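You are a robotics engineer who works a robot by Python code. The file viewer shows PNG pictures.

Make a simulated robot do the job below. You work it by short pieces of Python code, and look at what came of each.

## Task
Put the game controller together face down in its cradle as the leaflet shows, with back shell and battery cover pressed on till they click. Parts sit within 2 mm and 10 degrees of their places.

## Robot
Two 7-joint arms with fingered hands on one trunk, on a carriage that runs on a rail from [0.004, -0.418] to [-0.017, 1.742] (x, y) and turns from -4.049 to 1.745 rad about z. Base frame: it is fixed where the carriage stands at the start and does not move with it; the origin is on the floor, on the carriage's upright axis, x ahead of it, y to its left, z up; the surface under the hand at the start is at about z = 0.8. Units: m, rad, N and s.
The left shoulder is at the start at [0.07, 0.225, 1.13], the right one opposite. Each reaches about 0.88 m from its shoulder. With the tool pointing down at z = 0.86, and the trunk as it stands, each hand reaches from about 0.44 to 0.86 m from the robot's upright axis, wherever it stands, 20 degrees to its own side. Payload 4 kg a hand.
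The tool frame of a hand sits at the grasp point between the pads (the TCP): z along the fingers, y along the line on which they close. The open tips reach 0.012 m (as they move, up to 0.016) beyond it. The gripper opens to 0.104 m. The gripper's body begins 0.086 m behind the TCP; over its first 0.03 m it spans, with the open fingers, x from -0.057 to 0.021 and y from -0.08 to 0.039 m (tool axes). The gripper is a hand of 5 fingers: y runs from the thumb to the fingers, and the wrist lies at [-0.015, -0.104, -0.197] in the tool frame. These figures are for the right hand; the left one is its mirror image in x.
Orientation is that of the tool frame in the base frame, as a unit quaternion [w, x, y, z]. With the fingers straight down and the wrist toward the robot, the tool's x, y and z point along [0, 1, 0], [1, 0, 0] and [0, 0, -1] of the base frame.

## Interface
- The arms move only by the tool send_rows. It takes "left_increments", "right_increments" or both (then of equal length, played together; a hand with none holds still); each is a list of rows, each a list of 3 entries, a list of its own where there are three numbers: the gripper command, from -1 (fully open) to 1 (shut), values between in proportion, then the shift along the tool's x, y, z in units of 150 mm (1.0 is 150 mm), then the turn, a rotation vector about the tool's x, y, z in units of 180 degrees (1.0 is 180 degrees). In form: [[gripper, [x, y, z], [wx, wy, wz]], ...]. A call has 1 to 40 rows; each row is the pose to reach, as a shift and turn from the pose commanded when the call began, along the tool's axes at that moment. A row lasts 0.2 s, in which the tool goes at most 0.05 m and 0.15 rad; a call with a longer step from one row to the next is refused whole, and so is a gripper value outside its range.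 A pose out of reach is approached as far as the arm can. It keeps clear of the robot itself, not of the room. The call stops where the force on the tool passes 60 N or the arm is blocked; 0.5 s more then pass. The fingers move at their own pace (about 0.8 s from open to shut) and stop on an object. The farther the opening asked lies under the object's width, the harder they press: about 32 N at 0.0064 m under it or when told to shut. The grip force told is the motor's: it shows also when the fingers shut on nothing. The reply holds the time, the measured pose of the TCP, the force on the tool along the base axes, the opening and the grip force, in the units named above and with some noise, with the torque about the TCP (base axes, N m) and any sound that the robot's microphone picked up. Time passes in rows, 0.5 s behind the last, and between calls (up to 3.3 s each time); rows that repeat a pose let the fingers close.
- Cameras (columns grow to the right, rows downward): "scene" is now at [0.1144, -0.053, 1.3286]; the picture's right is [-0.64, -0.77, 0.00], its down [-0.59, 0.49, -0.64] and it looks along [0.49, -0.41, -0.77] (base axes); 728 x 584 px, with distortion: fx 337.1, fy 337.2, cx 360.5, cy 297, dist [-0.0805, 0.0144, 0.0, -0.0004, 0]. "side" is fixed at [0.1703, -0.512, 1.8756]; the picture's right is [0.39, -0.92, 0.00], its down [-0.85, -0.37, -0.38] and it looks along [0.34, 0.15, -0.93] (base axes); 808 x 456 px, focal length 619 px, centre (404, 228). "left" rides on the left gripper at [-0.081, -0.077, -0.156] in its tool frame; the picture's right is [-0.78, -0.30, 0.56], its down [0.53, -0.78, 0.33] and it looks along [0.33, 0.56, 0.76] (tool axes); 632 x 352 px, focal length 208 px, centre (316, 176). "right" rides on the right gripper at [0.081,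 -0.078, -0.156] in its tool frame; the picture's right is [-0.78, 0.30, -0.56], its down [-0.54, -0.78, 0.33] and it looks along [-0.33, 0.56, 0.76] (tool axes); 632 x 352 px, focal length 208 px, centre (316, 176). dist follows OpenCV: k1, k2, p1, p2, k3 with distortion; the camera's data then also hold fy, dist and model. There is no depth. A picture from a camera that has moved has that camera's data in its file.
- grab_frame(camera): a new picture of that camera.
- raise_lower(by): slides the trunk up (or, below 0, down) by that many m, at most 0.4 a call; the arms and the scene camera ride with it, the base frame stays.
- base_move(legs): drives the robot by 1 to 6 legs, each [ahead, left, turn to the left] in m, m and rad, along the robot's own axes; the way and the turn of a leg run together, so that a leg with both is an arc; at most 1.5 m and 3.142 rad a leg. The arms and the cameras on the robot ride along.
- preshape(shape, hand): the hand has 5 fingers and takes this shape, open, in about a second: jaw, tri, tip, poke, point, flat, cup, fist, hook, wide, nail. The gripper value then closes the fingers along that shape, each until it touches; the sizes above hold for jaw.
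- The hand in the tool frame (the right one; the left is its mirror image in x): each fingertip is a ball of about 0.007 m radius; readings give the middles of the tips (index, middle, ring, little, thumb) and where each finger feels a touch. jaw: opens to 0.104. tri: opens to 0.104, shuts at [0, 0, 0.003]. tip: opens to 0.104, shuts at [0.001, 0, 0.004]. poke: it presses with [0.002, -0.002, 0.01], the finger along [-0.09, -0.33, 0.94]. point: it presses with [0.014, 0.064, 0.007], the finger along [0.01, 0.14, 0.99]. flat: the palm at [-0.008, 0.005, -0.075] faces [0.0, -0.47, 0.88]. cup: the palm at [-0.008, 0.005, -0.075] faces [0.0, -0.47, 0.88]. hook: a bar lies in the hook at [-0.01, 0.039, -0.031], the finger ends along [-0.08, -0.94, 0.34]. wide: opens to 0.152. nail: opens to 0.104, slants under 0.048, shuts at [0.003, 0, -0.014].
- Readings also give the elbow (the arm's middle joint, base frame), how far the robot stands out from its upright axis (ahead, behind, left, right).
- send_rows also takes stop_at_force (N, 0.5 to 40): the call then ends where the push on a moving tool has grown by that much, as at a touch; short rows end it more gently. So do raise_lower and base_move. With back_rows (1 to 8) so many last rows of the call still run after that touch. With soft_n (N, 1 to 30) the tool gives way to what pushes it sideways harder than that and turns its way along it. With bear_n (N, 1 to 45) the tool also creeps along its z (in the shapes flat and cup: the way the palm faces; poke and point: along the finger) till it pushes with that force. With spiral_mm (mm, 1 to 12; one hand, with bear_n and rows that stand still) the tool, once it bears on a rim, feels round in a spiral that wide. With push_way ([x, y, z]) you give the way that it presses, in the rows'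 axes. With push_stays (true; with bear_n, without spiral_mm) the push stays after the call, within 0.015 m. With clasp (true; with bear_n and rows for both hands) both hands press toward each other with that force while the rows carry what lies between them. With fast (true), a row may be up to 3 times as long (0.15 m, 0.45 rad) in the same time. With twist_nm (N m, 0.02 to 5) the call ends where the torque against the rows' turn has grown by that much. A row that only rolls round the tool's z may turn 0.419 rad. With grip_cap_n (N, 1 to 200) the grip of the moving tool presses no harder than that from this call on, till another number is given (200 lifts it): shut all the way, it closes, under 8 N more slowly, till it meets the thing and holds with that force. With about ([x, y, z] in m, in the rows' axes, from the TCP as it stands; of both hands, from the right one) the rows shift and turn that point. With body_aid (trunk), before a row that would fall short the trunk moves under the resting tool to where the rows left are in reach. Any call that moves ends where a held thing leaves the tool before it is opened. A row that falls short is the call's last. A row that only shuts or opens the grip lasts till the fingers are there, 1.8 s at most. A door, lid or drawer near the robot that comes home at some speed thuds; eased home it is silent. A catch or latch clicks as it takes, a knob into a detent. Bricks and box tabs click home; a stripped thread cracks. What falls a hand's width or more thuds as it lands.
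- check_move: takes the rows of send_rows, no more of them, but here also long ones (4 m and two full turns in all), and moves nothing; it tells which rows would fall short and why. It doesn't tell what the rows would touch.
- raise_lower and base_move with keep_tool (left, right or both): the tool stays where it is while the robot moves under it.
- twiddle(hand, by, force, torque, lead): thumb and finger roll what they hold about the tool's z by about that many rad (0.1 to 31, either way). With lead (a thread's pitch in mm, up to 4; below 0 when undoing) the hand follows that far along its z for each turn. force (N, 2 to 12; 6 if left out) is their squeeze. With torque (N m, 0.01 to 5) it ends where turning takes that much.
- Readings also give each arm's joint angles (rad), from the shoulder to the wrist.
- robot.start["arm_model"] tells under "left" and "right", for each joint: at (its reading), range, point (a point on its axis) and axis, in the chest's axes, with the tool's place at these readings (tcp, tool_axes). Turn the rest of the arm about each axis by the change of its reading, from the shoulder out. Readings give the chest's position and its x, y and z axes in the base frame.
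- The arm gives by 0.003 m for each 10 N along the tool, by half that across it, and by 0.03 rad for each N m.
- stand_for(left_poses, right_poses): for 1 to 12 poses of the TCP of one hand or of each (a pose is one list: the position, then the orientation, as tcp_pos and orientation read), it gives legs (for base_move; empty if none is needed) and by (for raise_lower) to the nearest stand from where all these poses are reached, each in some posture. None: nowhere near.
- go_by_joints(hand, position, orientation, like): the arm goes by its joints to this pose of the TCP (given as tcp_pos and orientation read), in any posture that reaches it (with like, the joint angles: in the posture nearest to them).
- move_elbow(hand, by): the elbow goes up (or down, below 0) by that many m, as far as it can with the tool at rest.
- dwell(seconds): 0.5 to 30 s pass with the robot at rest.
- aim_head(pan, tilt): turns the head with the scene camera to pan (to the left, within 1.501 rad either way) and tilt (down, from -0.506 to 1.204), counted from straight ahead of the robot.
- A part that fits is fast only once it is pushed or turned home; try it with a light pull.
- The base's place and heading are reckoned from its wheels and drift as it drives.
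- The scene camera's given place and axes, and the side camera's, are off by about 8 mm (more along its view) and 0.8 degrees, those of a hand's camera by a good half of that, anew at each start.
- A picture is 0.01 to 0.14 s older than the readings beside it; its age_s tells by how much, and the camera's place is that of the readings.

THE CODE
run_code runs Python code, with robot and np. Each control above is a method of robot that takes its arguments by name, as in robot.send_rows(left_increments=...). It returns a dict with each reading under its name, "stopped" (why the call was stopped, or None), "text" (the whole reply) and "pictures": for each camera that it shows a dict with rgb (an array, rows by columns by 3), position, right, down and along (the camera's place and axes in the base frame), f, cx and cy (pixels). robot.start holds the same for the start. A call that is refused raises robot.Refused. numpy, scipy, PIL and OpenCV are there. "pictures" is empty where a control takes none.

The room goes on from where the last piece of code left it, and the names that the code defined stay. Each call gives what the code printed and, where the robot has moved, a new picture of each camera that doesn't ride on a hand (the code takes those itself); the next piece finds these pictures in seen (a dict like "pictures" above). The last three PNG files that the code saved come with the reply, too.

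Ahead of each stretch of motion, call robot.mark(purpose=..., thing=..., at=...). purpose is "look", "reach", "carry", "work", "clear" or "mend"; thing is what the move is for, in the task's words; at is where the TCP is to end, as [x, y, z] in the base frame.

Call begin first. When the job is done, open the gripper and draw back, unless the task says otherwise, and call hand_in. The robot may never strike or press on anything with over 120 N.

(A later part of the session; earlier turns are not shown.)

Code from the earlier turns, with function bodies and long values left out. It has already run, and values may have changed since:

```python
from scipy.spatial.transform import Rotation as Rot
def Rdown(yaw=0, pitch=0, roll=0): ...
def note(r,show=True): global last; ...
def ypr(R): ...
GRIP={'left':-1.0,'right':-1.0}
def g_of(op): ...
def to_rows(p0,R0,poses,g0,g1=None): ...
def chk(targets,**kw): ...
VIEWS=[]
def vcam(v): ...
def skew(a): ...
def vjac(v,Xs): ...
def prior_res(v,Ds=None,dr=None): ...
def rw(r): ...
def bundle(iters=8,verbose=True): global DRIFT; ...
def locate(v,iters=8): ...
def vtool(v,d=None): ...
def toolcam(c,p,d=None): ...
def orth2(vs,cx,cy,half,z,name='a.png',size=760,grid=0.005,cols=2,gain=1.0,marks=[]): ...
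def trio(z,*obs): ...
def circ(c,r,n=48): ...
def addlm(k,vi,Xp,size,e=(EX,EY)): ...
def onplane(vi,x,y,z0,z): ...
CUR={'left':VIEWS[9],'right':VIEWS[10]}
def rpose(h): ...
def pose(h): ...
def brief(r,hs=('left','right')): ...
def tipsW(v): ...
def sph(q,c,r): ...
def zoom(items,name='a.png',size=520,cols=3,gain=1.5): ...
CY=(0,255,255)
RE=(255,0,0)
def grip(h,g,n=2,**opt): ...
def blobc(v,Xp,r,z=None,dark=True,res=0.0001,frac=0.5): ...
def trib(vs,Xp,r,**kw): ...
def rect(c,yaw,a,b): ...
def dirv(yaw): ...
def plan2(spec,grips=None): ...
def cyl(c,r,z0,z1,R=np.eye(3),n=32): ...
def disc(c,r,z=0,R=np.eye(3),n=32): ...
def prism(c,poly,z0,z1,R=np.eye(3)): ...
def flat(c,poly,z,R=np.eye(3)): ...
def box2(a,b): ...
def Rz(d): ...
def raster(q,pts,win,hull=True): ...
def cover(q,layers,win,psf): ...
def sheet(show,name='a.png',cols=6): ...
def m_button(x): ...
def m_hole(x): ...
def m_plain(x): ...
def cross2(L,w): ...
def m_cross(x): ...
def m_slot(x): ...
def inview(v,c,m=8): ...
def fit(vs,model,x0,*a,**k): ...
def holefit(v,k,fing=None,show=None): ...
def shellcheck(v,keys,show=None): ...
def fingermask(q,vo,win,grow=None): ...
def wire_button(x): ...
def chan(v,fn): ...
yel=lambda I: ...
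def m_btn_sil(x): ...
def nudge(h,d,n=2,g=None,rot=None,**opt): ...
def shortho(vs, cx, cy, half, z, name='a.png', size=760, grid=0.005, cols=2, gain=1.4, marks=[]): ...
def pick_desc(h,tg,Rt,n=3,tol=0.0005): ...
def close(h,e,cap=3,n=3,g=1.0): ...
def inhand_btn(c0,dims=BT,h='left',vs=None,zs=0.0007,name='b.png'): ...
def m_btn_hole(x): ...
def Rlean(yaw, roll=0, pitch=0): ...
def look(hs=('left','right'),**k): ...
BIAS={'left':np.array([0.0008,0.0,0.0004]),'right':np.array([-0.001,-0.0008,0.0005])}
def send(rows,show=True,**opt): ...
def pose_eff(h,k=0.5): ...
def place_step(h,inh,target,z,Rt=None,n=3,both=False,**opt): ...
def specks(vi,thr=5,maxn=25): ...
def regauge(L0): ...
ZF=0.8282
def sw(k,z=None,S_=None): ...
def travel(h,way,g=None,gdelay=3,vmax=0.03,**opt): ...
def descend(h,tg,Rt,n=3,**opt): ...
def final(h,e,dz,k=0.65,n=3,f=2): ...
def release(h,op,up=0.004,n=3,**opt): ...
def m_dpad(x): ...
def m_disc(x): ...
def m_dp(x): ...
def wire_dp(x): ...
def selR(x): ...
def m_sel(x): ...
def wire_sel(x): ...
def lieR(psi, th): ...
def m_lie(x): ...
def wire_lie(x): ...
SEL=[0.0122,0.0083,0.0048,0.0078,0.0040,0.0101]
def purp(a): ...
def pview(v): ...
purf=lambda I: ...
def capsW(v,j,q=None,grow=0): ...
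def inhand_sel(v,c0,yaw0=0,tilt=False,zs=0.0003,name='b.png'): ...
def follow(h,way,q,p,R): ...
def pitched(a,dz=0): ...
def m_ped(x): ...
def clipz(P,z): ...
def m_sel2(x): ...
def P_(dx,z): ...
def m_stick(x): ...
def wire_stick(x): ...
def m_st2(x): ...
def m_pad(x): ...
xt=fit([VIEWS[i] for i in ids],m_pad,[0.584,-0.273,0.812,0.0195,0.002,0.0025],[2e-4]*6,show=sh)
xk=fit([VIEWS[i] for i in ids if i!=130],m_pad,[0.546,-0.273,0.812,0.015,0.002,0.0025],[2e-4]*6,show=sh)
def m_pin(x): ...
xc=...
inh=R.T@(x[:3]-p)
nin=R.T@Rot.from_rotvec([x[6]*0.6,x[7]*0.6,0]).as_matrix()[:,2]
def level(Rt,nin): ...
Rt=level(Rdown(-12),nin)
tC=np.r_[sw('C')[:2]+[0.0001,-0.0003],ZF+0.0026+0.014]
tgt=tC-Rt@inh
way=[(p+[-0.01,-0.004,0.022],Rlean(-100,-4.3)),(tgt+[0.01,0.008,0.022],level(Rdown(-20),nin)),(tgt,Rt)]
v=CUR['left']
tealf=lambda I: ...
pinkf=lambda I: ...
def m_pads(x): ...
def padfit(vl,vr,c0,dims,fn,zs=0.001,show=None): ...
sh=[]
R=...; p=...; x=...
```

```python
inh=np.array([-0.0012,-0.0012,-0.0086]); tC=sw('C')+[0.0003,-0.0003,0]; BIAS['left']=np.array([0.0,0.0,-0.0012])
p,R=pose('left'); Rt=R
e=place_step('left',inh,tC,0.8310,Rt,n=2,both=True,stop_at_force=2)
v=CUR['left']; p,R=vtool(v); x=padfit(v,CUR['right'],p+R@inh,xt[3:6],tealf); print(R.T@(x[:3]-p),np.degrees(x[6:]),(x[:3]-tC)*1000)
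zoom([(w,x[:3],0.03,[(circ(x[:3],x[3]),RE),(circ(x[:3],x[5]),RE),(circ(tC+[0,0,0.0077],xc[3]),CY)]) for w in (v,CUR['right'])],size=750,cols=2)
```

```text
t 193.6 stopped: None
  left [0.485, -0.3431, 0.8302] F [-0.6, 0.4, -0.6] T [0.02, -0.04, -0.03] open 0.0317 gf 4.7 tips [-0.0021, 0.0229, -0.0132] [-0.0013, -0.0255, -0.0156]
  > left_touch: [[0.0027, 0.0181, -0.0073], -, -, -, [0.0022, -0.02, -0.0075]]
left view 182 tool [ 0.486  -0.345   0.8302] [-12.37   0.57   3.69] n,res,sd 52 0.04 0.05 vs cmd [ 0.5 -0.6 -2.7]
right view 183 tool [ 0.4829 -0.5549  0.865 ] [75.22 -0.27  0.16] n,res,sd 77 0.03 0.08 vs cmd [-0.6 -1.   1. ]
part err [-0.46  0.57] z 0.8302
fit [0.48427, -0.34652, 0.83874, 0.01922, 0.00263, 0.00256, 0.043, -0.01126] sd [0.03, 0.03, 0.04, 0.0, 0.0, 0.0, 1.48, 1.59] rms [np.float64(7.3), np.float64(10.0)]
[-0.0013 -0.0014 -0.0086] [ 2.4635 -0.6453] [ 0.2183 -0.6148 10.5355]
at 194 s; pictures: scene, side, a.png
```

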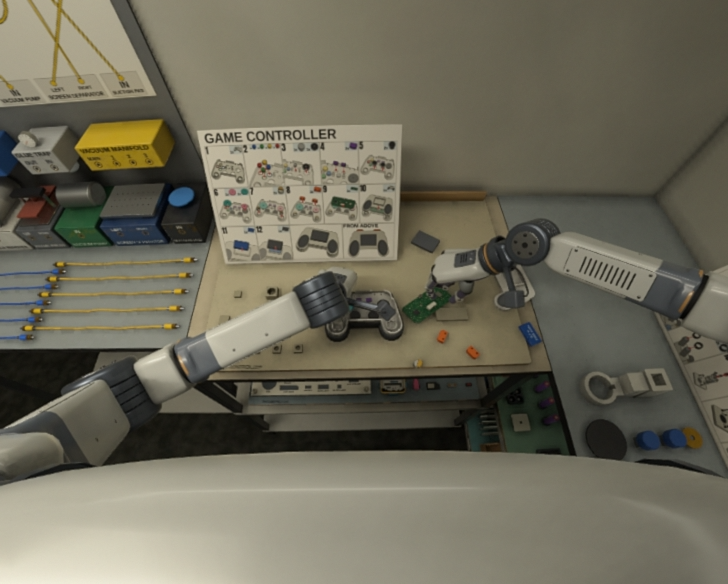

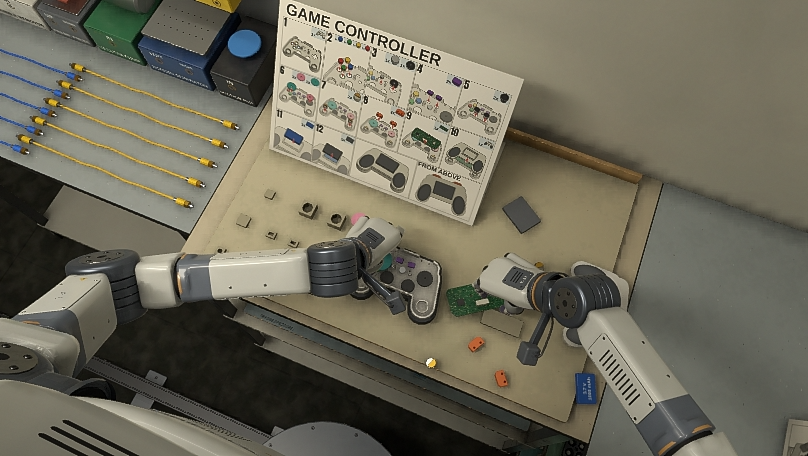

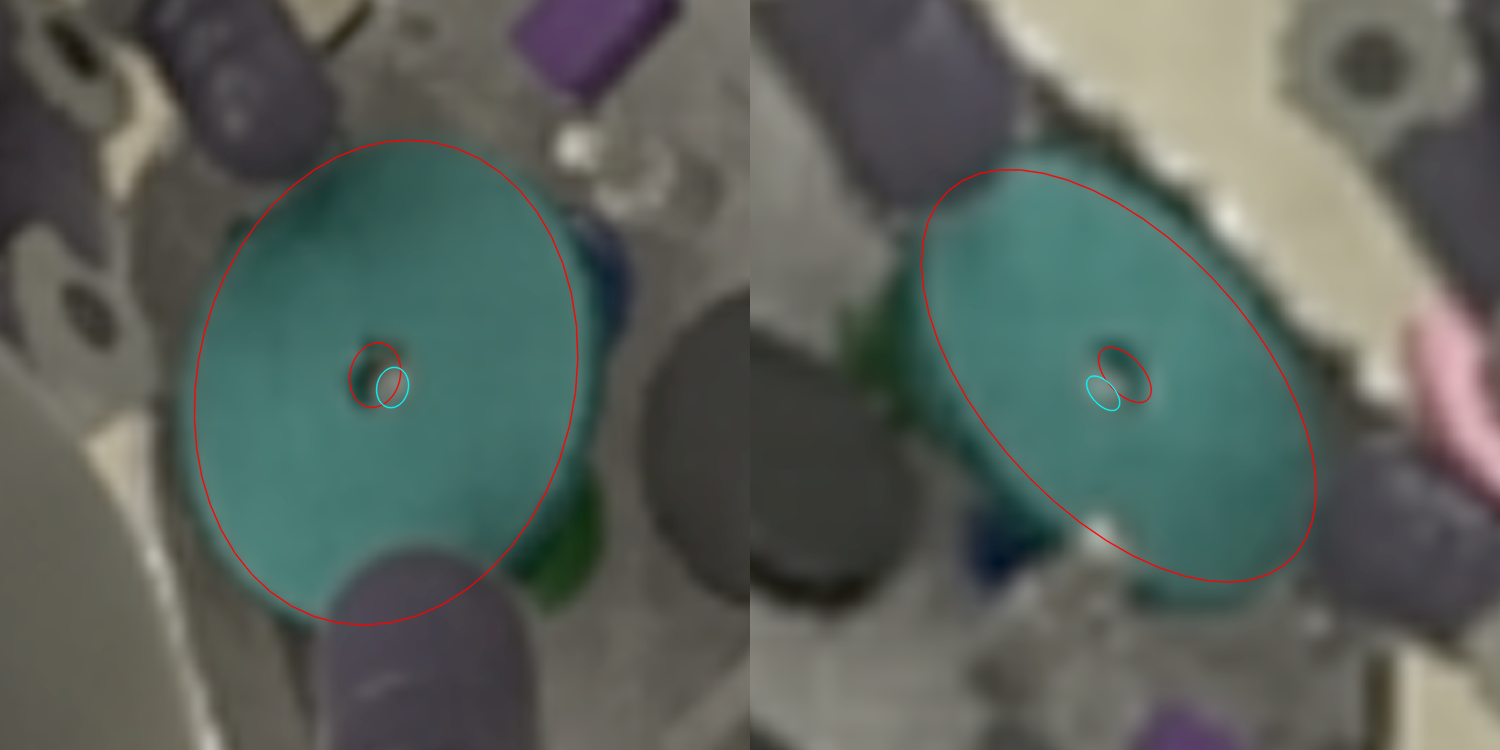

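```python
final('left',np.array([-0.0003,0.0006,0]),0.0033,k=0.8,f=2)
v=CUR['left']; p,R=vtool(v); x=padfit(v,CUR['right'],p+R@inh,xt[3:6],tealf); print(R.T@(x[:3]-p),np.degrees(x[6:]),(x[:3]-tC)*1000)
zoom([(w,x[:3],0.03,[(circ(x[:3],x[3]),RE)]) for w in (v,CUR['right'])],size=750,cols=2)
```

```text
t 194.6 stopped: None
  left [0.4859, -0.3441, 0.8283] F [-1.1, 0.0, 0.1] T [-0.01, 0.02, 0.0] open 0.0317 gf 5.1 tips [-0.0021, 0.0229, -0.0132] [-0.0013, -0.0255, -0.0156]
  > left_touch: [[0.0015, 0.0181, -0.0092], -, -, -, [0.0021, -0.0203, -0.0071]]
left view 184 tool [ 0.4861 -0.3446  0.828 ] [-12.36   0.54   3.71] n,res,sd 53 0.04 0.05 vs cmd [ 0.9 -0.7 -1.6]
right view 185 tool [ 0.4829 -0.5549  0.8651] [75.23 -0.27  0.16] n,res,sd 78 0.03 0.07 vs cmd [-0.6 -0.9  1.1]
fit [0.48443, -0.34612, 0.83669, 0.01922, 0.00263, 0.00256, 0.02626, 0.01466] sd [0.03, 0.03, 0.04, 0.0, 0.0, 0.0, 1.57, 1.43] rms [np.float64(7.4), np.float64(10.3)]
[-0.0013 -0.0014 -0.0088] [1.5045 0.84  ] [ 0.3816 -0.2145  8.494 ]
at 195 s; pictures: scene, side, a.png
```

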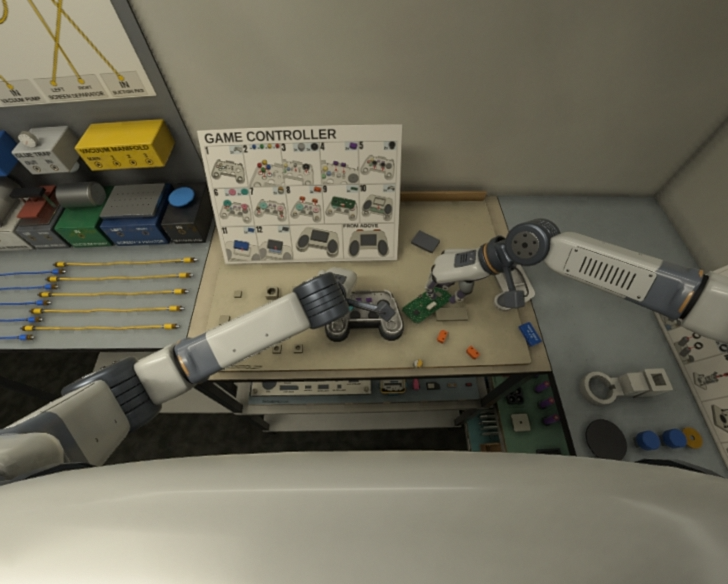

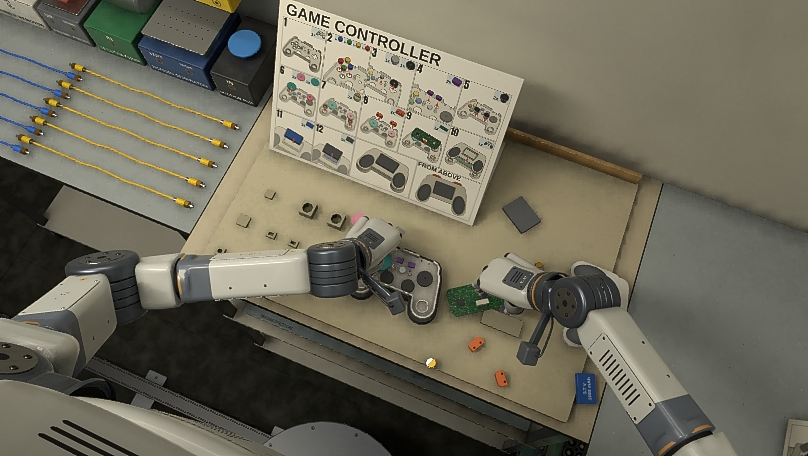

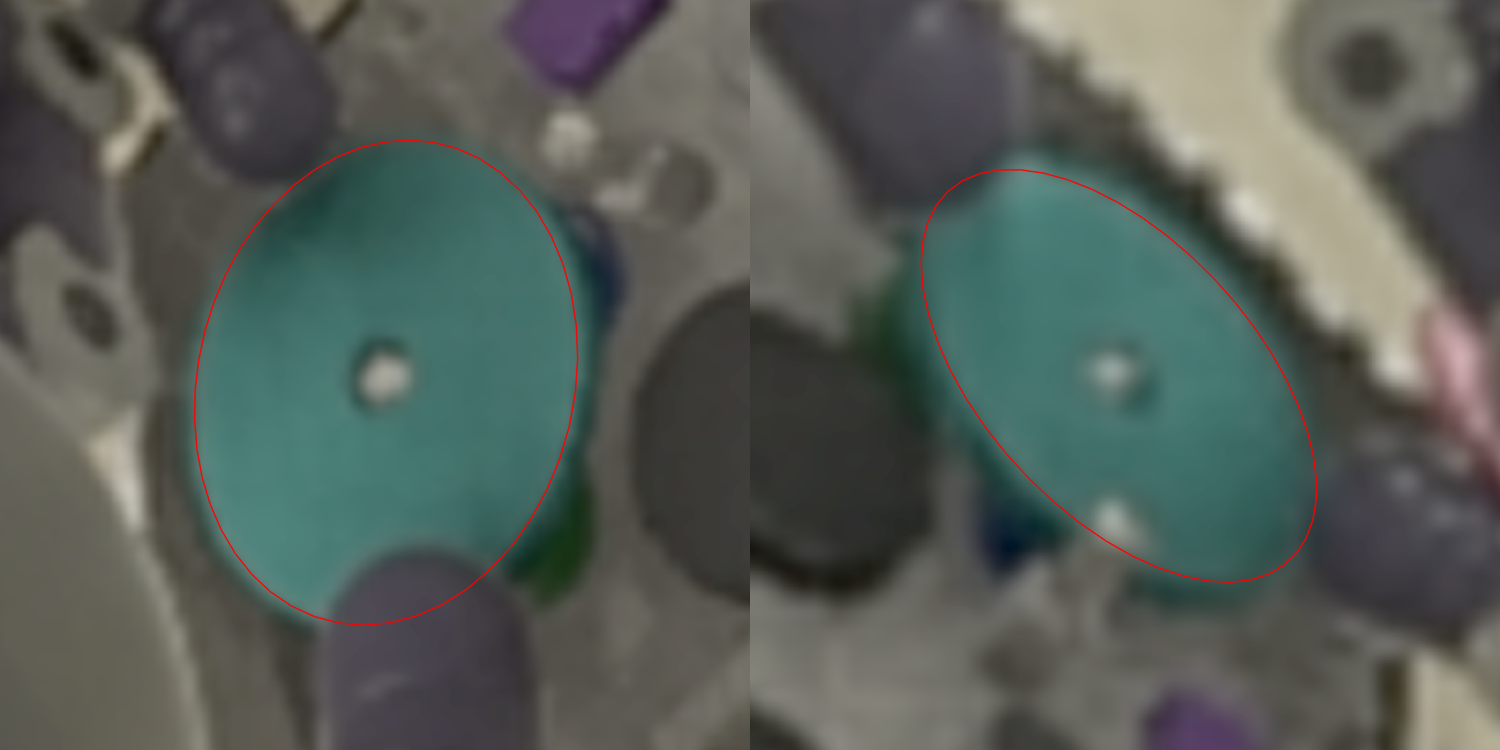

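```python
robot.mark(purpose='clear',thing='teal pad',at=[0.486,-0.3446,0.836])
release('left',0.038,up=0.007)
Rt=Rdown(-8); pad=np.r_[xk[:2],0.8100]; NP=np.array([-0.0016,-0.0008,-0.006]); tg=pad-Rt@NP
robot.mark(purpose='reach',thing='pink pad',at=[float(a) for a in tg])
p,R=pose('left')
travel('left',[(p+[0.002,0.004,0.016],R),(tg+[-0.002,-0.008,0.048],Rt),(tg+[0,0,0.011],Rt)],g=g_of(0.032),gdelay=2,stop_at_force=None) if False else travel('left',[(p+[0.002,0.004,0.016],R),(tg+[-0.002,-0.008,0.048],Rt),(tg+[0,0,0.012],Rt)],g=g_of(0.032),gdelay=2)
look(n=6); v=CUR['left']; p,R=vtool(v); T=tipsW(v); print(v['tips'][[0,4]].round(4))
x=fit([v],m_pad,xk,[2e-4]*2+[0]*4,fing=[v],show=(sh:=[])); print(R.T@(x[:3]-p))
x2=padfit(v,CUR['right'],sw('C',ZF+0.0075),xt[3:6],tealf); print((x2[:3]-sw('C'))*1000,np.degrees(x2[6:]))
zoom([(v,x[:3],0.045,[(circ(x[:3],x[3]),RE)]),(v,x2[:3],0.03,[(circ(x2[:3],x2[3]),RE)]),(CUR['right'],x2[:3],0.03,[(circ(x2[:3],x2[3]),RE)])],size=520,cols=3)
```

```text
t 196.0 stopped: None
  left [0.4844, -0.3438, 0.8361] F [-0.4, -0.1, -0.4] T [-0.01, 0.01, 0.0] open 0.0371 gf 0.0 tips [-0.0011, 0.0267, -0.0137] [-0.0019, -0.0267, -0.0149]
t 197.9 stopped: None
  left [0.5473, -0.2729, 0.8155] F [0.4, 0.1, -0.2] T [-0.04, 0.01, -0.03] open 0.0326 gf 0.0 tips [-0.0015, 0.0229, -0.0143] [-0.0024, -0.0237, -0.0154]
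left view 186 tool [ 0.5482 -0.2729  0.8156] [-7.92  0.36 -0.  ] n,res,sd 25 0.05 0.15 vs cmd [ 0.9 -1.1 -1.5]
right view 187 tool [ 0.4829 -0.5549  0.865 ] [75.22 -0.27  0.13] n,res,sd 71 0.03 0.07 vs cmd [-0.6 -1.   1. ]
[[-0.0015  0.0229 -0.0143]
 [-0.0024 -0.0237 -0.0154]]
fit [0.54685, -0.274, 0.8127, 0.01505, 0.00246, 0.00267] sd [0.04, 0.04, 0.0, 0.0, 0.0, 0.0] rms [np.float64(4.8)]
[-0.0013 -0.0012  0.0029]
fit [0.48397, -0.34612, 0.83626, 0.01922, 0.00263, 0.00256, 0.01253, -0.02564] sd [0.01, 0.01, 0.02, 0.0, 0.0, 0.0, 1.56, 1.55] rms [np.float64(4.9), np.float64(10.1)]
[ 0.2147 -0.5217  8.0639] [ 0.718  -1.4688]
at 198 s; pictures: scene, side, a.png
```

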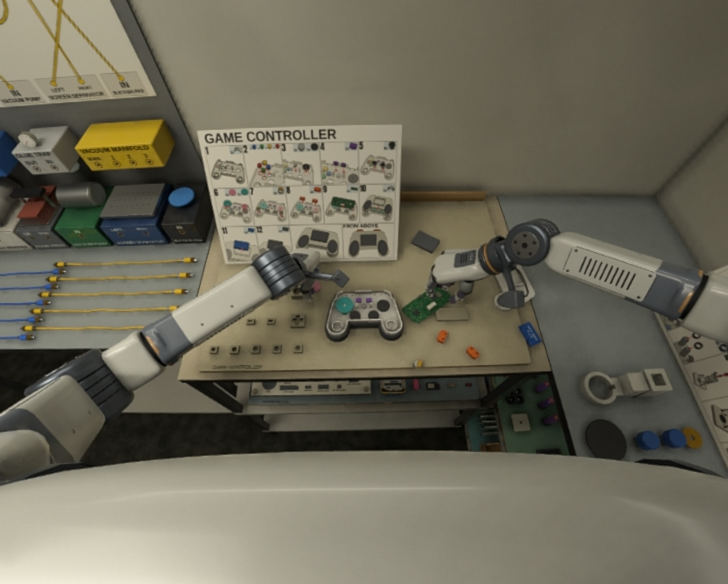

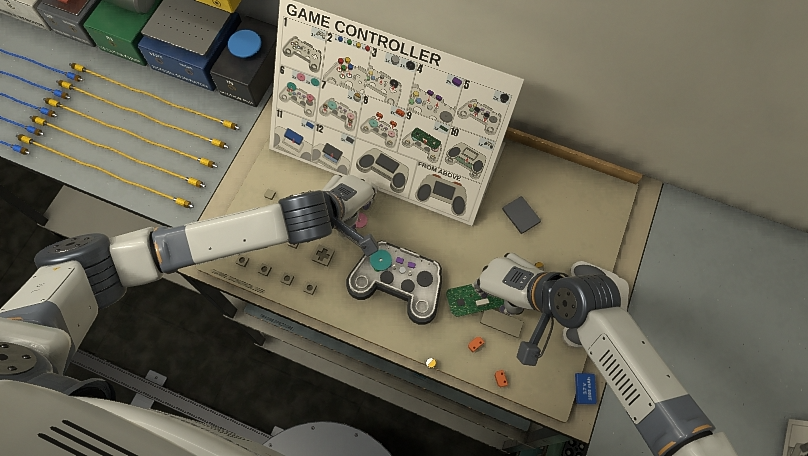

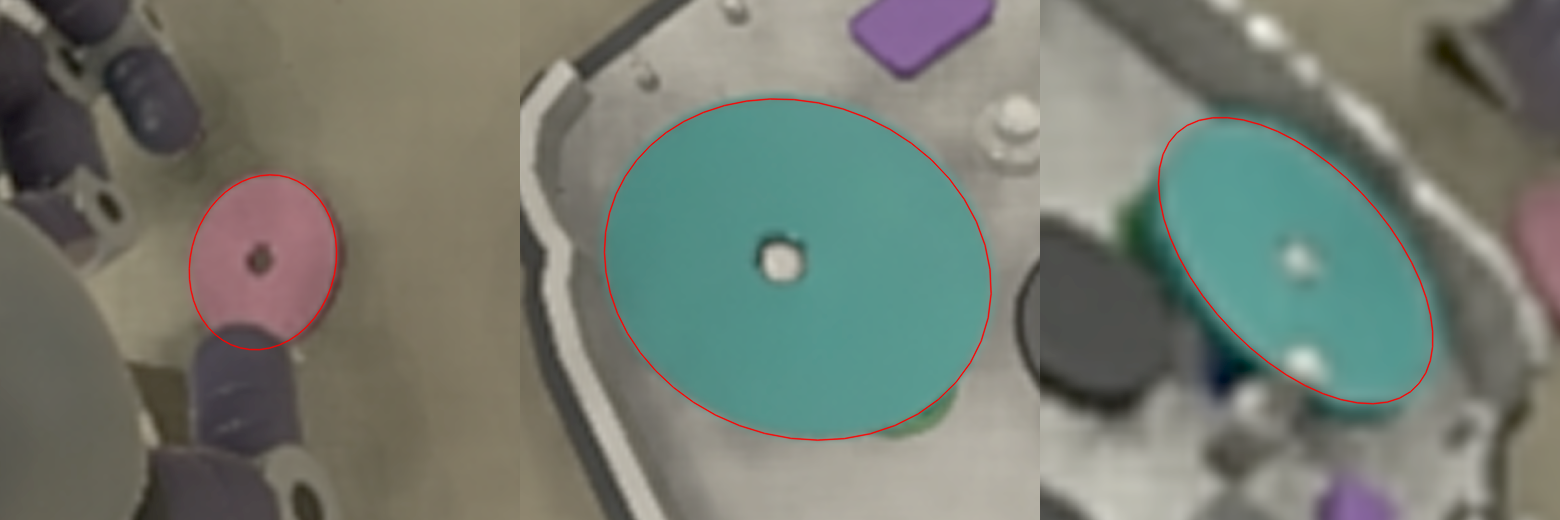

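```python
p,R=pose('left'); tg=np.r_[x[:2],0.8025]-R@np.array([-0.0016,-0.0009,0]); d=tg-p; d[:2]*=0.8; print(d)
ps=[(p+d*[min(1,2*s),min(1,2*s),s],R) for s in (0.4,0.7,0.87,1)]
send({'left_increments':to_rows(p,R,ps,GRIP['left'])},stop_at_force=3)
look(('left',),n=6); v=CUR['left']; p,R=vtool(v); T=tipsW(v); print(T[[0,4]].round(4),v['tips'][[0,4]].round(4))
x=fit([v],m_pad,xk,[2e-4]*2+[0]*4,fing=[v],show=(sh:=[])); print(R.T@(x[:3]-p))
```

```text
[-0.0002  0.0003 -0.0131]
t 199.2 stopped: None
  left [0.5469, -0.2724, 0.8029] F [0.1, 0.0, 0.1] T [0.02, -0.02, -0.02] open 0.0327 gf 0.1 tips [-0.0015, 0.0229, -0.0143] [-0.0024, -0.0237, -0.0154]
left view 188 tool [ 0.5476 -0.2726  0.8028] [-7.89  0.37  0.03] n,res,sd 25 0.05 0.16 vs cmd [ 0.5 -1.  -1.2]
[[ 0.5701 -0.2773  0.817 ]
 [ 0.5239 -0.2717  0.8184]] [[-0.0015  0.0229 -0.0143]
 [-0.0024 -0.0237 -0.0154]]
fit [0.54685, -0.27392, 0.8127, 0.01505, 0.00246, 0.00267] sd [0.04, 0.05, 0.0, 0.0, 0.0, 0.0] rms [np.float64(5.8)]
[-0.0014 -0.0006 -0.0099]
at 199 s; pictures: scene, side
```

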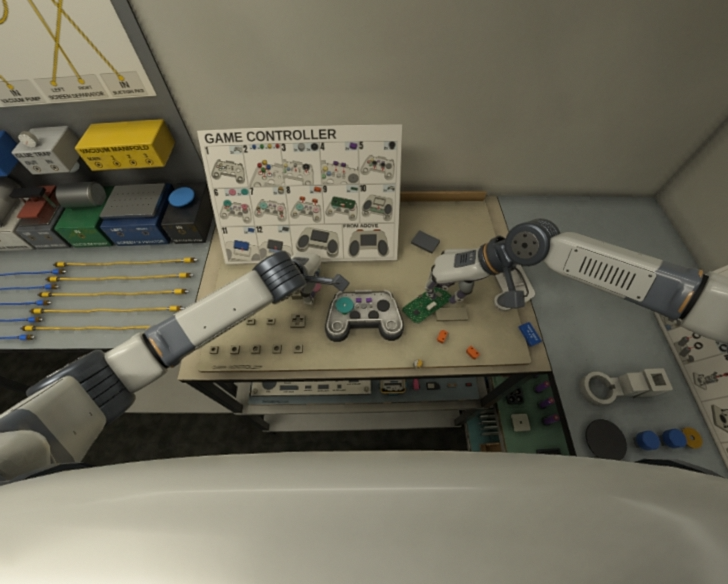

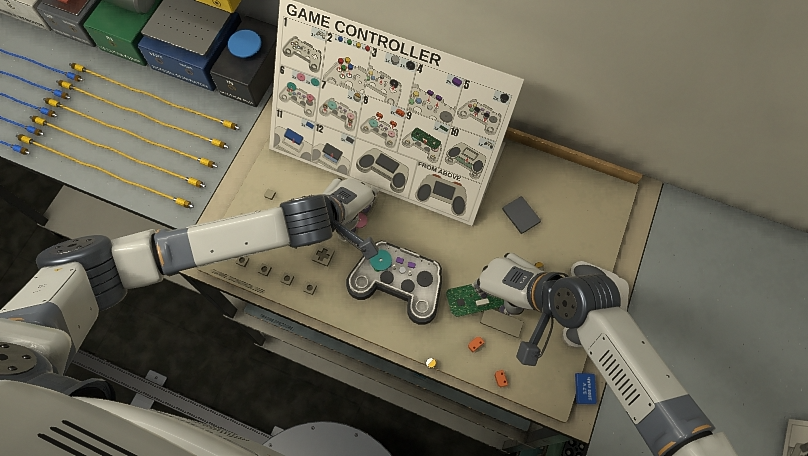

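```python
z=[[0,0,0],[0,0,0]]
send({'left_increments':[[GRIP['left']]+z]*2+[[1.0]+z]*2},grip_cap_n=5,bear_n=3)
ok=0.021<last['left_opening']<0.028
if ok:
    robot.mark(purpose='carry',thing='pink pad',at=[float(a) for a in sw('D',0.826)])
    p,R=pose('left')
    send({'left_increments':to_rows(p,R,[(p+[0,0,z_],R) for z_ in (0.004,0.012,0.02,0.028)],GRIP['left'])})
look(n=6); v=CUR['left']; p,R=vtool(v); print(v['tips'][[0,4]].round(4))
x=fit([v,CUR['right']],m_pad,np.r_[p+R@[-0.0014,-0.0009,-0.0095],xk[3:6],0,0],[2e-4]*3+[0]*3+[0.01]*2,fing=[v],show=(sh:=[]),prior=[1,1,.003,1,1,1,.1,.1]); print(R.T@(x[:3]-p),np.degrees(x[6:]))
x=padfit(v,CUR['right'],x[:3],xk[3:6],pinkf); print(R.T@(x[:3]-p),np.degrees(x[6:]))
zoom([(w,x[:3]+[0,0,.005],0.04,[(circ(x[:3],x[3]),RE)]) for w in (v,CUR['right'])],size=700,cols=2)
```

```text
t 200.5 stopped: None
  left [0.5459, -0.271, 0.8029] F [2.1, 0.2, 3.4] T [-0.01, -0.02, 0.03] open 0.0263 gf 5.5 tips [-0.0027, 0.02, -0.0135] [-0.0022, -0.0214, -0.0147]
  > left_mean force: [1.31, -0.02, 2.54]
  > left_touch: [[-0.0009, 0.0151, -0.009], -, -, -, [0.002, -0.015, -0.0083]]
  > right_mean force: [-0.14, -0.2, -0.12]
t 201.7 stopped: None
  left [0.5478, -0.2721, 0.8289] F [0.0, 0.8, 0.2] T [0.02, 0.0, 0.0] open 0.025 gf 4.9 tips [-0.0027, 0.02, -0.0135] [-0.0017, -0.0204, -0.0151]
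  > left_touch: [[0.0002, 0.0154, -0.009], -, -, -, [0.0014, -0.0147, -0.0078]]
left view 189 tool [ 0.5483 -0.2738  0.8289] [-7.86  0.29  0.01] n,res,sd 28 0.04 0.13 vs cmd [-0.4 -1.2 -1.2]
right view 190 tool [ 0.4829 -0.5549  0.8651] [75.22 -0.27  0.14] n,res,sd 67 0.03 0.08 vs cmd [-0.6 -0.9  1.1]
[[-0.0027  0.02   -0.0135]
 [-0.0017 -0.0204 -0.0151]]
fit [0.54785, -0.27631, 0.83877, 0.01505, 0.00246, 0.00267, 0.01031, 0.01206] sd [0.09, 0.08, 0.11, 0.0, 0.0, 0.0, 6.35, 5.42] rms [np.float64(5.9), np.float64(5.5)]
[-0.0025 -0.0002 -0.0099] [0.5908 0.6913]
fit [0.54762, -0.27608, 0.83855, 0.01505, 0.00246, 0.00267, 0.01083, 0.03259] sd [0.03, 0.03, 0.05, 0.0, 0.0, 0.0, 1.78, 1.93] rms [np.float64(6.4), np.float64(5.8)]
[-0.0023 -0.0005 -0.0096] [0.6206 1.8674]
at 202 s; pictures: scene, side, a.png
```

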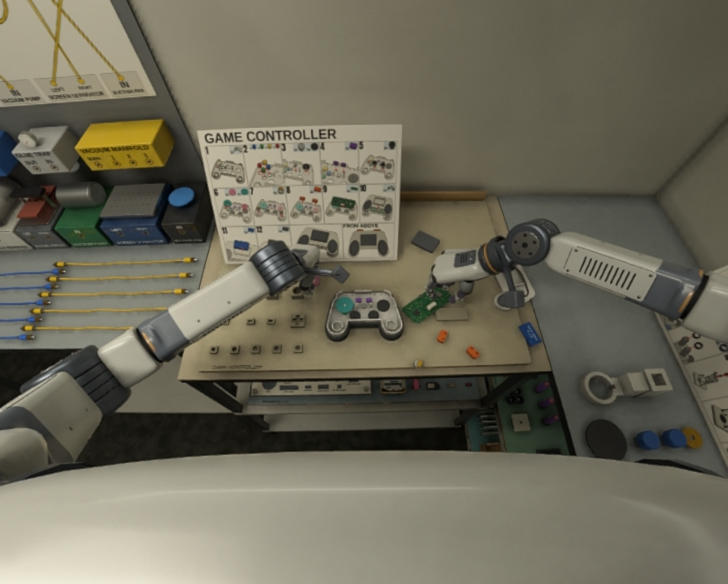

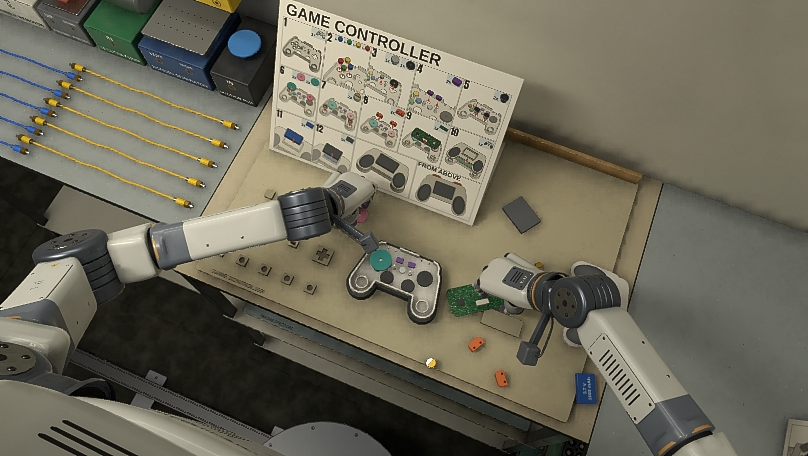

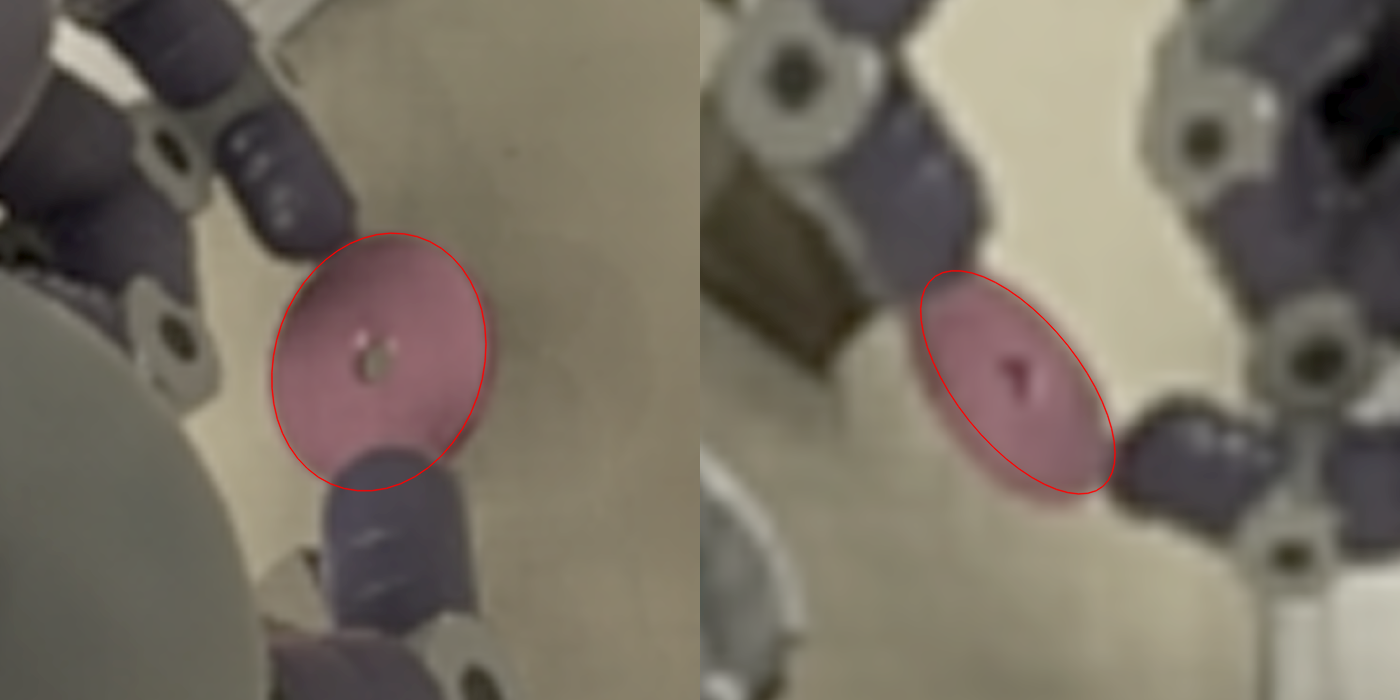

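```python
inh=np.array([-0.0024,-0.00035,-0.00975])
xd=fit([VIEWS[i] for i in (190,187,189,186) if inview(VIEWS[i],sw('D'),25)],m_disc,list(sw('D',0.8324))+[0.0142,0.0045],[2e-4,2e-4,2e-4,0,0]); print((xd[:3]-sw('D'))*1000)
tD=xd[:3].copy(); Rt=Rdown(1); tgt=tD+[0,0,0.0025+0.008]-Rt@inh
p,R=pose('left')
way=[(p+[-0.006,-0.012,0.02],R),(tgt+[0.004,0.015,0.02],Rt),(tgt,Rt)]
chk({'left':way})
travel('left',way)
look(n=6); v=CUR['left']; p,R=vtool(v)
x=fit([v,CUR['right']],m_pad,np.r_[p+R@inh,xk[3:6],0,0],[2e-4]*3+[0]*3+[0.01]*2,fing=[v],show=(sh:=[]),prior=[1,1,.002,1,1,1,.1,.1]); print(R.T@(x[:3]-p),np.degrees(x[6:]))
x=padfit(v,CUR['right'],x[:3],xk[3:6],pinkf); print(R.T@(x[:3]-p),np.degrees(x[6:]),(x[:3]-tD)*1000)
zoom([(w,x[:3]-[0,0,.005],0.03,[(circ(x[:3],x[3]),RE),(circ(tD,0.0142),CY)]) for w in (v,CUR['right'])],size=700,cols=2)
```

```text
fit [0.48411, -0.43059, 0.83279, 0.0142, 0.0045] sd [0.01, 0.01, 0.02, 0.0, 0.0] rms [np.float64(5.6), np.float64(5.7), np.float64(3.8), np.float64(3.5)]
[-0.3563 -0.9877  4.5855]
every row is in reach
left fingertips at the last pose, as now bent (base frame): [[0.504, -0.428, 0.848], [0.481, -0.417, 0.891], [0.477, -0.401, 0.898], [0.477, -0.389, 0.903], [0.464, -0.428, 0.849]]
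t 203.9 stopped: None
  left [0.4828, -0.425, 0.8327] F [0.4, -0.5, 0.4] T [-0.02, -0.03, -0.03] open 0.025 gf 5.4 tips [-0.0027, 0.02, -0.0135] [-0.0017, -0.0204, -0.0151]
  > left_touch: [[0.0013, 0.0144, -0.0088], -, -, -, [0.0022, -0.0152, -0.0074]]
left view 191 tool [ 0.4834 -0.4277  0.8322] [ 0.97 -0.26  0.19] n,res,sd 64 0.03 0.06 vs cmd [-1.3 -0.1 -2. ]
right view 192 tool [ 0.4829 -0.5548  0.865 ] [75.23 -0.27  0.14] n,res,sd 73 0.03 0.09 vs cmd [-0.6 -0.8  1. ]
fit [0.48275, -0.43051, 0.84305, 0.01505, 0.00246, 0.00267, 0.09966, 0.0564] sd [0.11, 0.13, 0.19, 0.0, 0.0, 0.0, 9.33, 9.56] rms [np.float64(6.2), np.float64(6.5)]
[-0.0028 -0.0007 -0.0109] [5.7102 3.2313]
fit [0.48288, -0.43055, 0.84213, 0.01505, 0.00246, 0.00267, 0.08245, -0.00135] sd [0.06, 0.05, 0.09, 0.0, 0.0, 0.0, 2.51, 2.9] rms [np.float64(7.6), np.float64(9.7)]
[-0.0028 -0.0006 -0.01  ] [ 4.7241 -0.0776] [-1.2368  0.0338  9.3409]
at 204 s; pictures: scene, side, a.png
```

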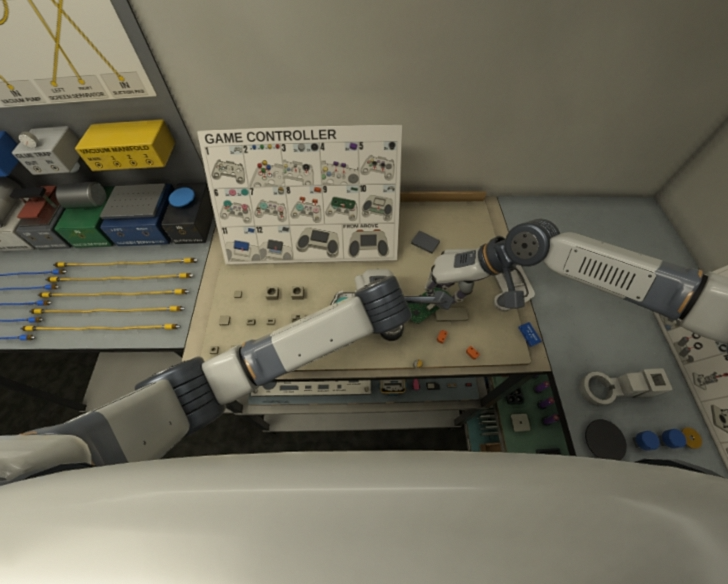

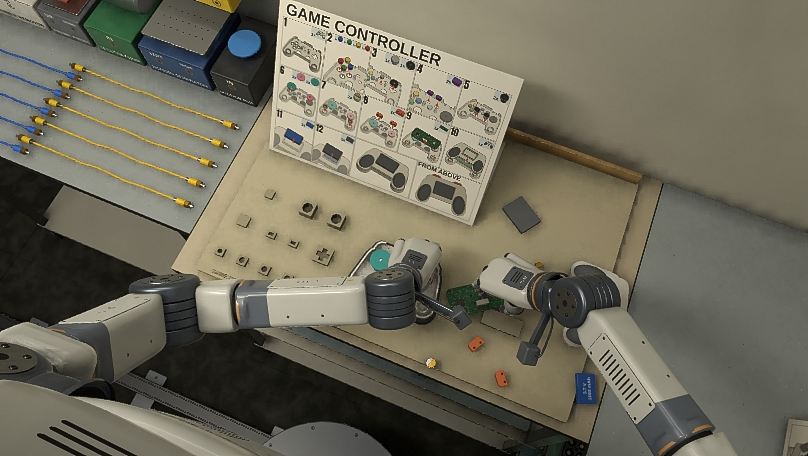

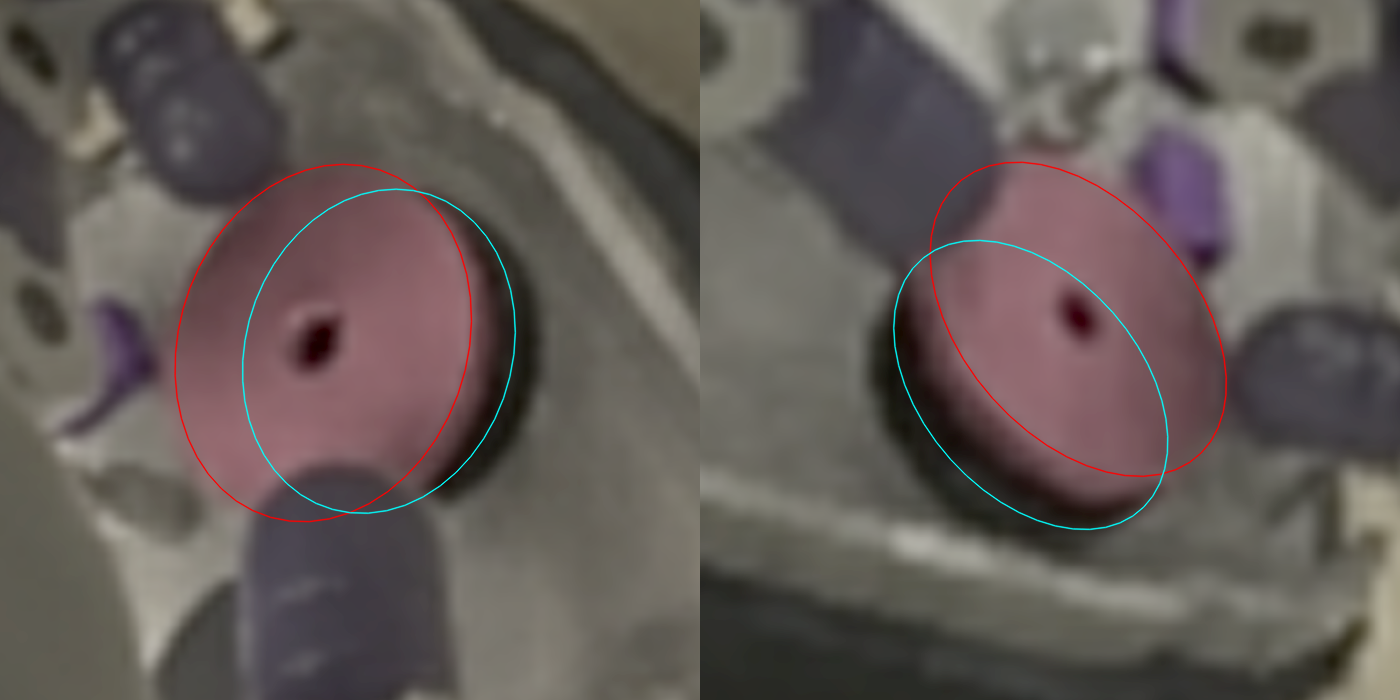

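```python
inh=np.array([-0.0028,-0.0006,-0.010]); BIAS['left']=np.array([-0.0008,-0.0003,-0.0018]); p,R=pose('left')
e=place_step('left',inh,tD,0.8293,R,n=2,both=True,stop_at_force=2)
v=CUR['left']; p,R=vtool(v); x=padfit(v,CUR['right'],p+R@inh,xk[3:6],pinkf); print(R.T@(x[:3]-p),np.degrees(x[6:]),(x[:3]-tD)*1000)
zoom([(w,x[:3]-[0,0,.003],0.03,[(circ(x[:3],x[3]),RE),(circ(tD,0.0142),CY)]) for w in (v,CUR['right'])],size=700,cols=2)
```

```text
t 204.7 stopped: None
  left [0.4846, -0.4254, 0.8312] F [1.3, 0.6, 0.6] T [0.0, 0.06, -0.03] open 0.025 gf 5.1 tips [-0.0027, 0.02, -0.0135] [-0.0017, -0.0204, -0.0151]
  > left_touch: [[0.0011, 0.0144, -0.0087], -, -, -, [0.002, -0.0154, -0.0078]]
left view 193 tool [ 0.485  -0.4273  0.8297] [ 0.96 -0.25  0.16] n,res,sd 63 0.03 0.05 vs cmd [-0.7  0.3 -1.5]
right view 194 tool [ 0.4829 -0.5549  0.8649] [75.22 -0.27  0.14] n,res,sd 74 0.03 0.09 vs cmd [-0.6 -0.9  0.9]
part err [-0.3  -0.47] z 0.8297
fit [0.4844, -0.4301, 0.83917, 0.01505, 0.00246, 0.00267, 0.07604, 0.0128] sd [0.06, 0.05, 0.09, 0.0, 0.0, 0.0, 3.03, 2.74] rms [np.float64(7.7), np.float64(9.6)]
[-0.0028 -0.0006 -0.0095] [4.3568 0.7336] [0.2857 0.491  6.3894]
at 205 s; pictures: scene, side, a.png
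```

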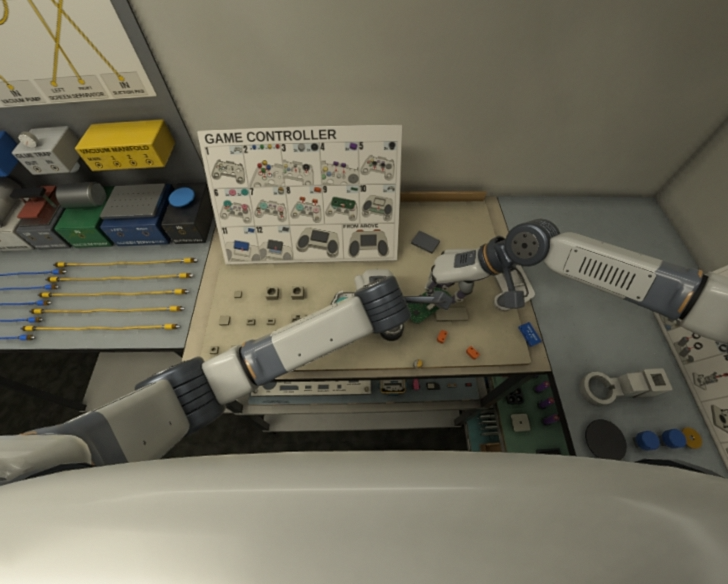

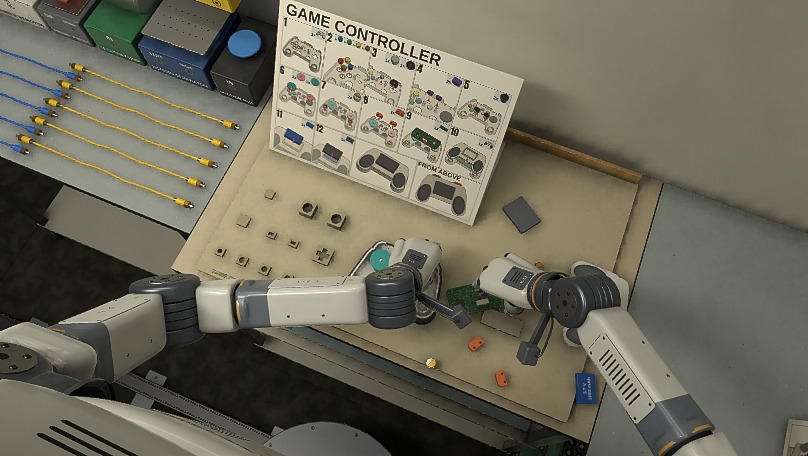

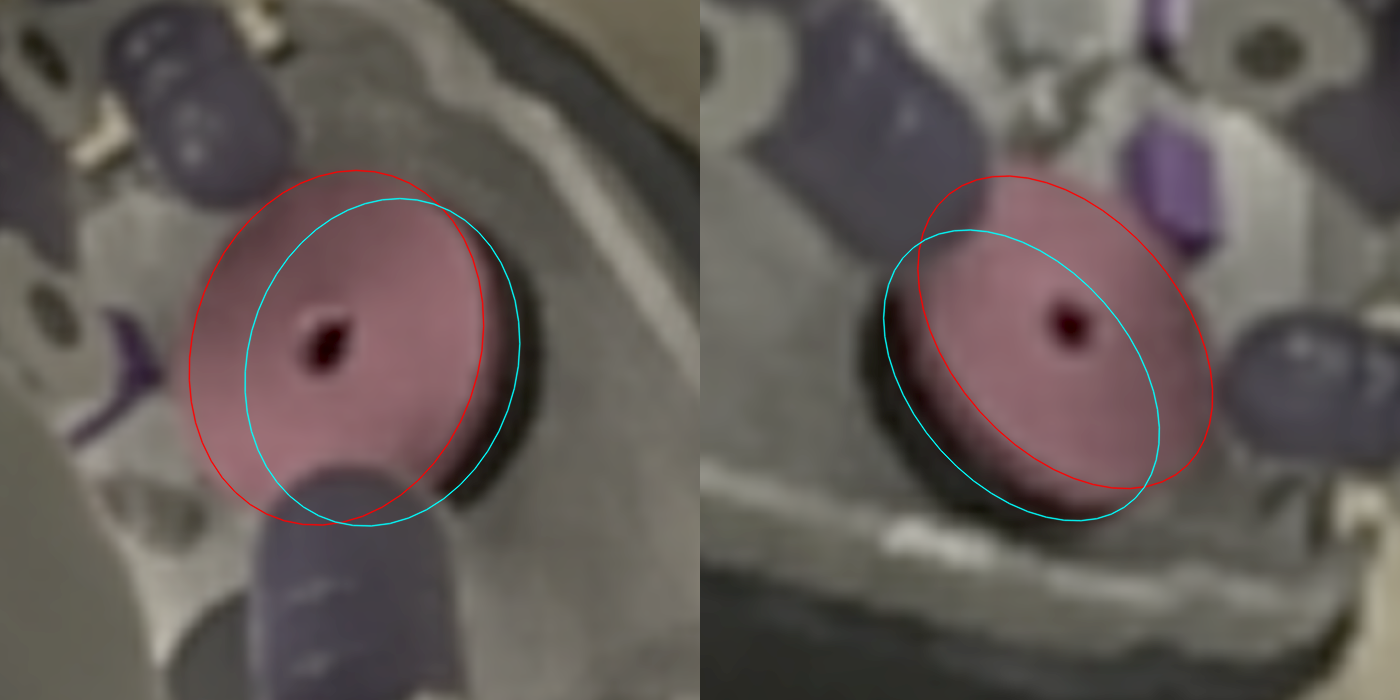

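```python
final('left',np.array([-0.0003,-0.0005,0]),0.0037,k=0.75,f=2)
v=CUR['left']; p,R=vtool(v); x=padfit(v,CUR['right'],p+R@inh,xk[3:6],pinkf); print(R.T@(x[:3]-p),np.degrees(x[6:]),(x[:3]-tD)*1000)
zoom([(w,x[:3]-[0,0,.001],0.028,[(circ(x[:3],x[3]),RE)]) for w in (v,CUR['right'])],size=700,cols=2)
```

```text
t 206.0 stopped: stopped in row 3 (left hand): the force on the tool changed by as much as was asked; the commanded pose now lies on the row's line, as far along as the tool got
  left [0.4843, -0.427, 0.8279] F [-0.4, -0.5, 0.6] T [-0.02, 0.03, 0.05] open 0.0235 gf 5.4 tips [-0.0024, 0.019, -0.013] [-0.0017, -0.0204, -0.0151]
  > left_touch: [[-0.0004, 0.0146, -0.008], -, -, -, [-0.003, -0.0155, -0.0073]]
  > stopped in row 3 (left hand): the force on the tool changed by as much as was asked; the commanded pose now lies on the row's line, as far along as the tool got
left view 195 tool [ 0.4852 -0.428   0.8279] [ 0.97 -0.21  0.14] n,res,sd 62 0.03 0.05 vs cmd [ 0.  0. -0.]
right view 196 tool [ 0.483  -0.5548  0.8648] [75.22 -0.28  0.15] n,res,sd 76 0.03 0.08 vs cmd [-0.5 -0.9  0.8]
fit [0.48468, -0.43093, 0.83656, 0.01505, 0.00246, 0.00267, 0.05339, 0.01512] sd [0.05, 0.04, 0.08, 0.0, 0.0, 0.0, 2.48, 2.49] rms [np.float64(7.7), np.float64(9.1)]
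[-0.0029 -0.0005 -0.0086] [3.0588 0.8665] [ 0.5667 -0.3478  3.7749]
at 206 s; pictures: scene, side, a.png
```

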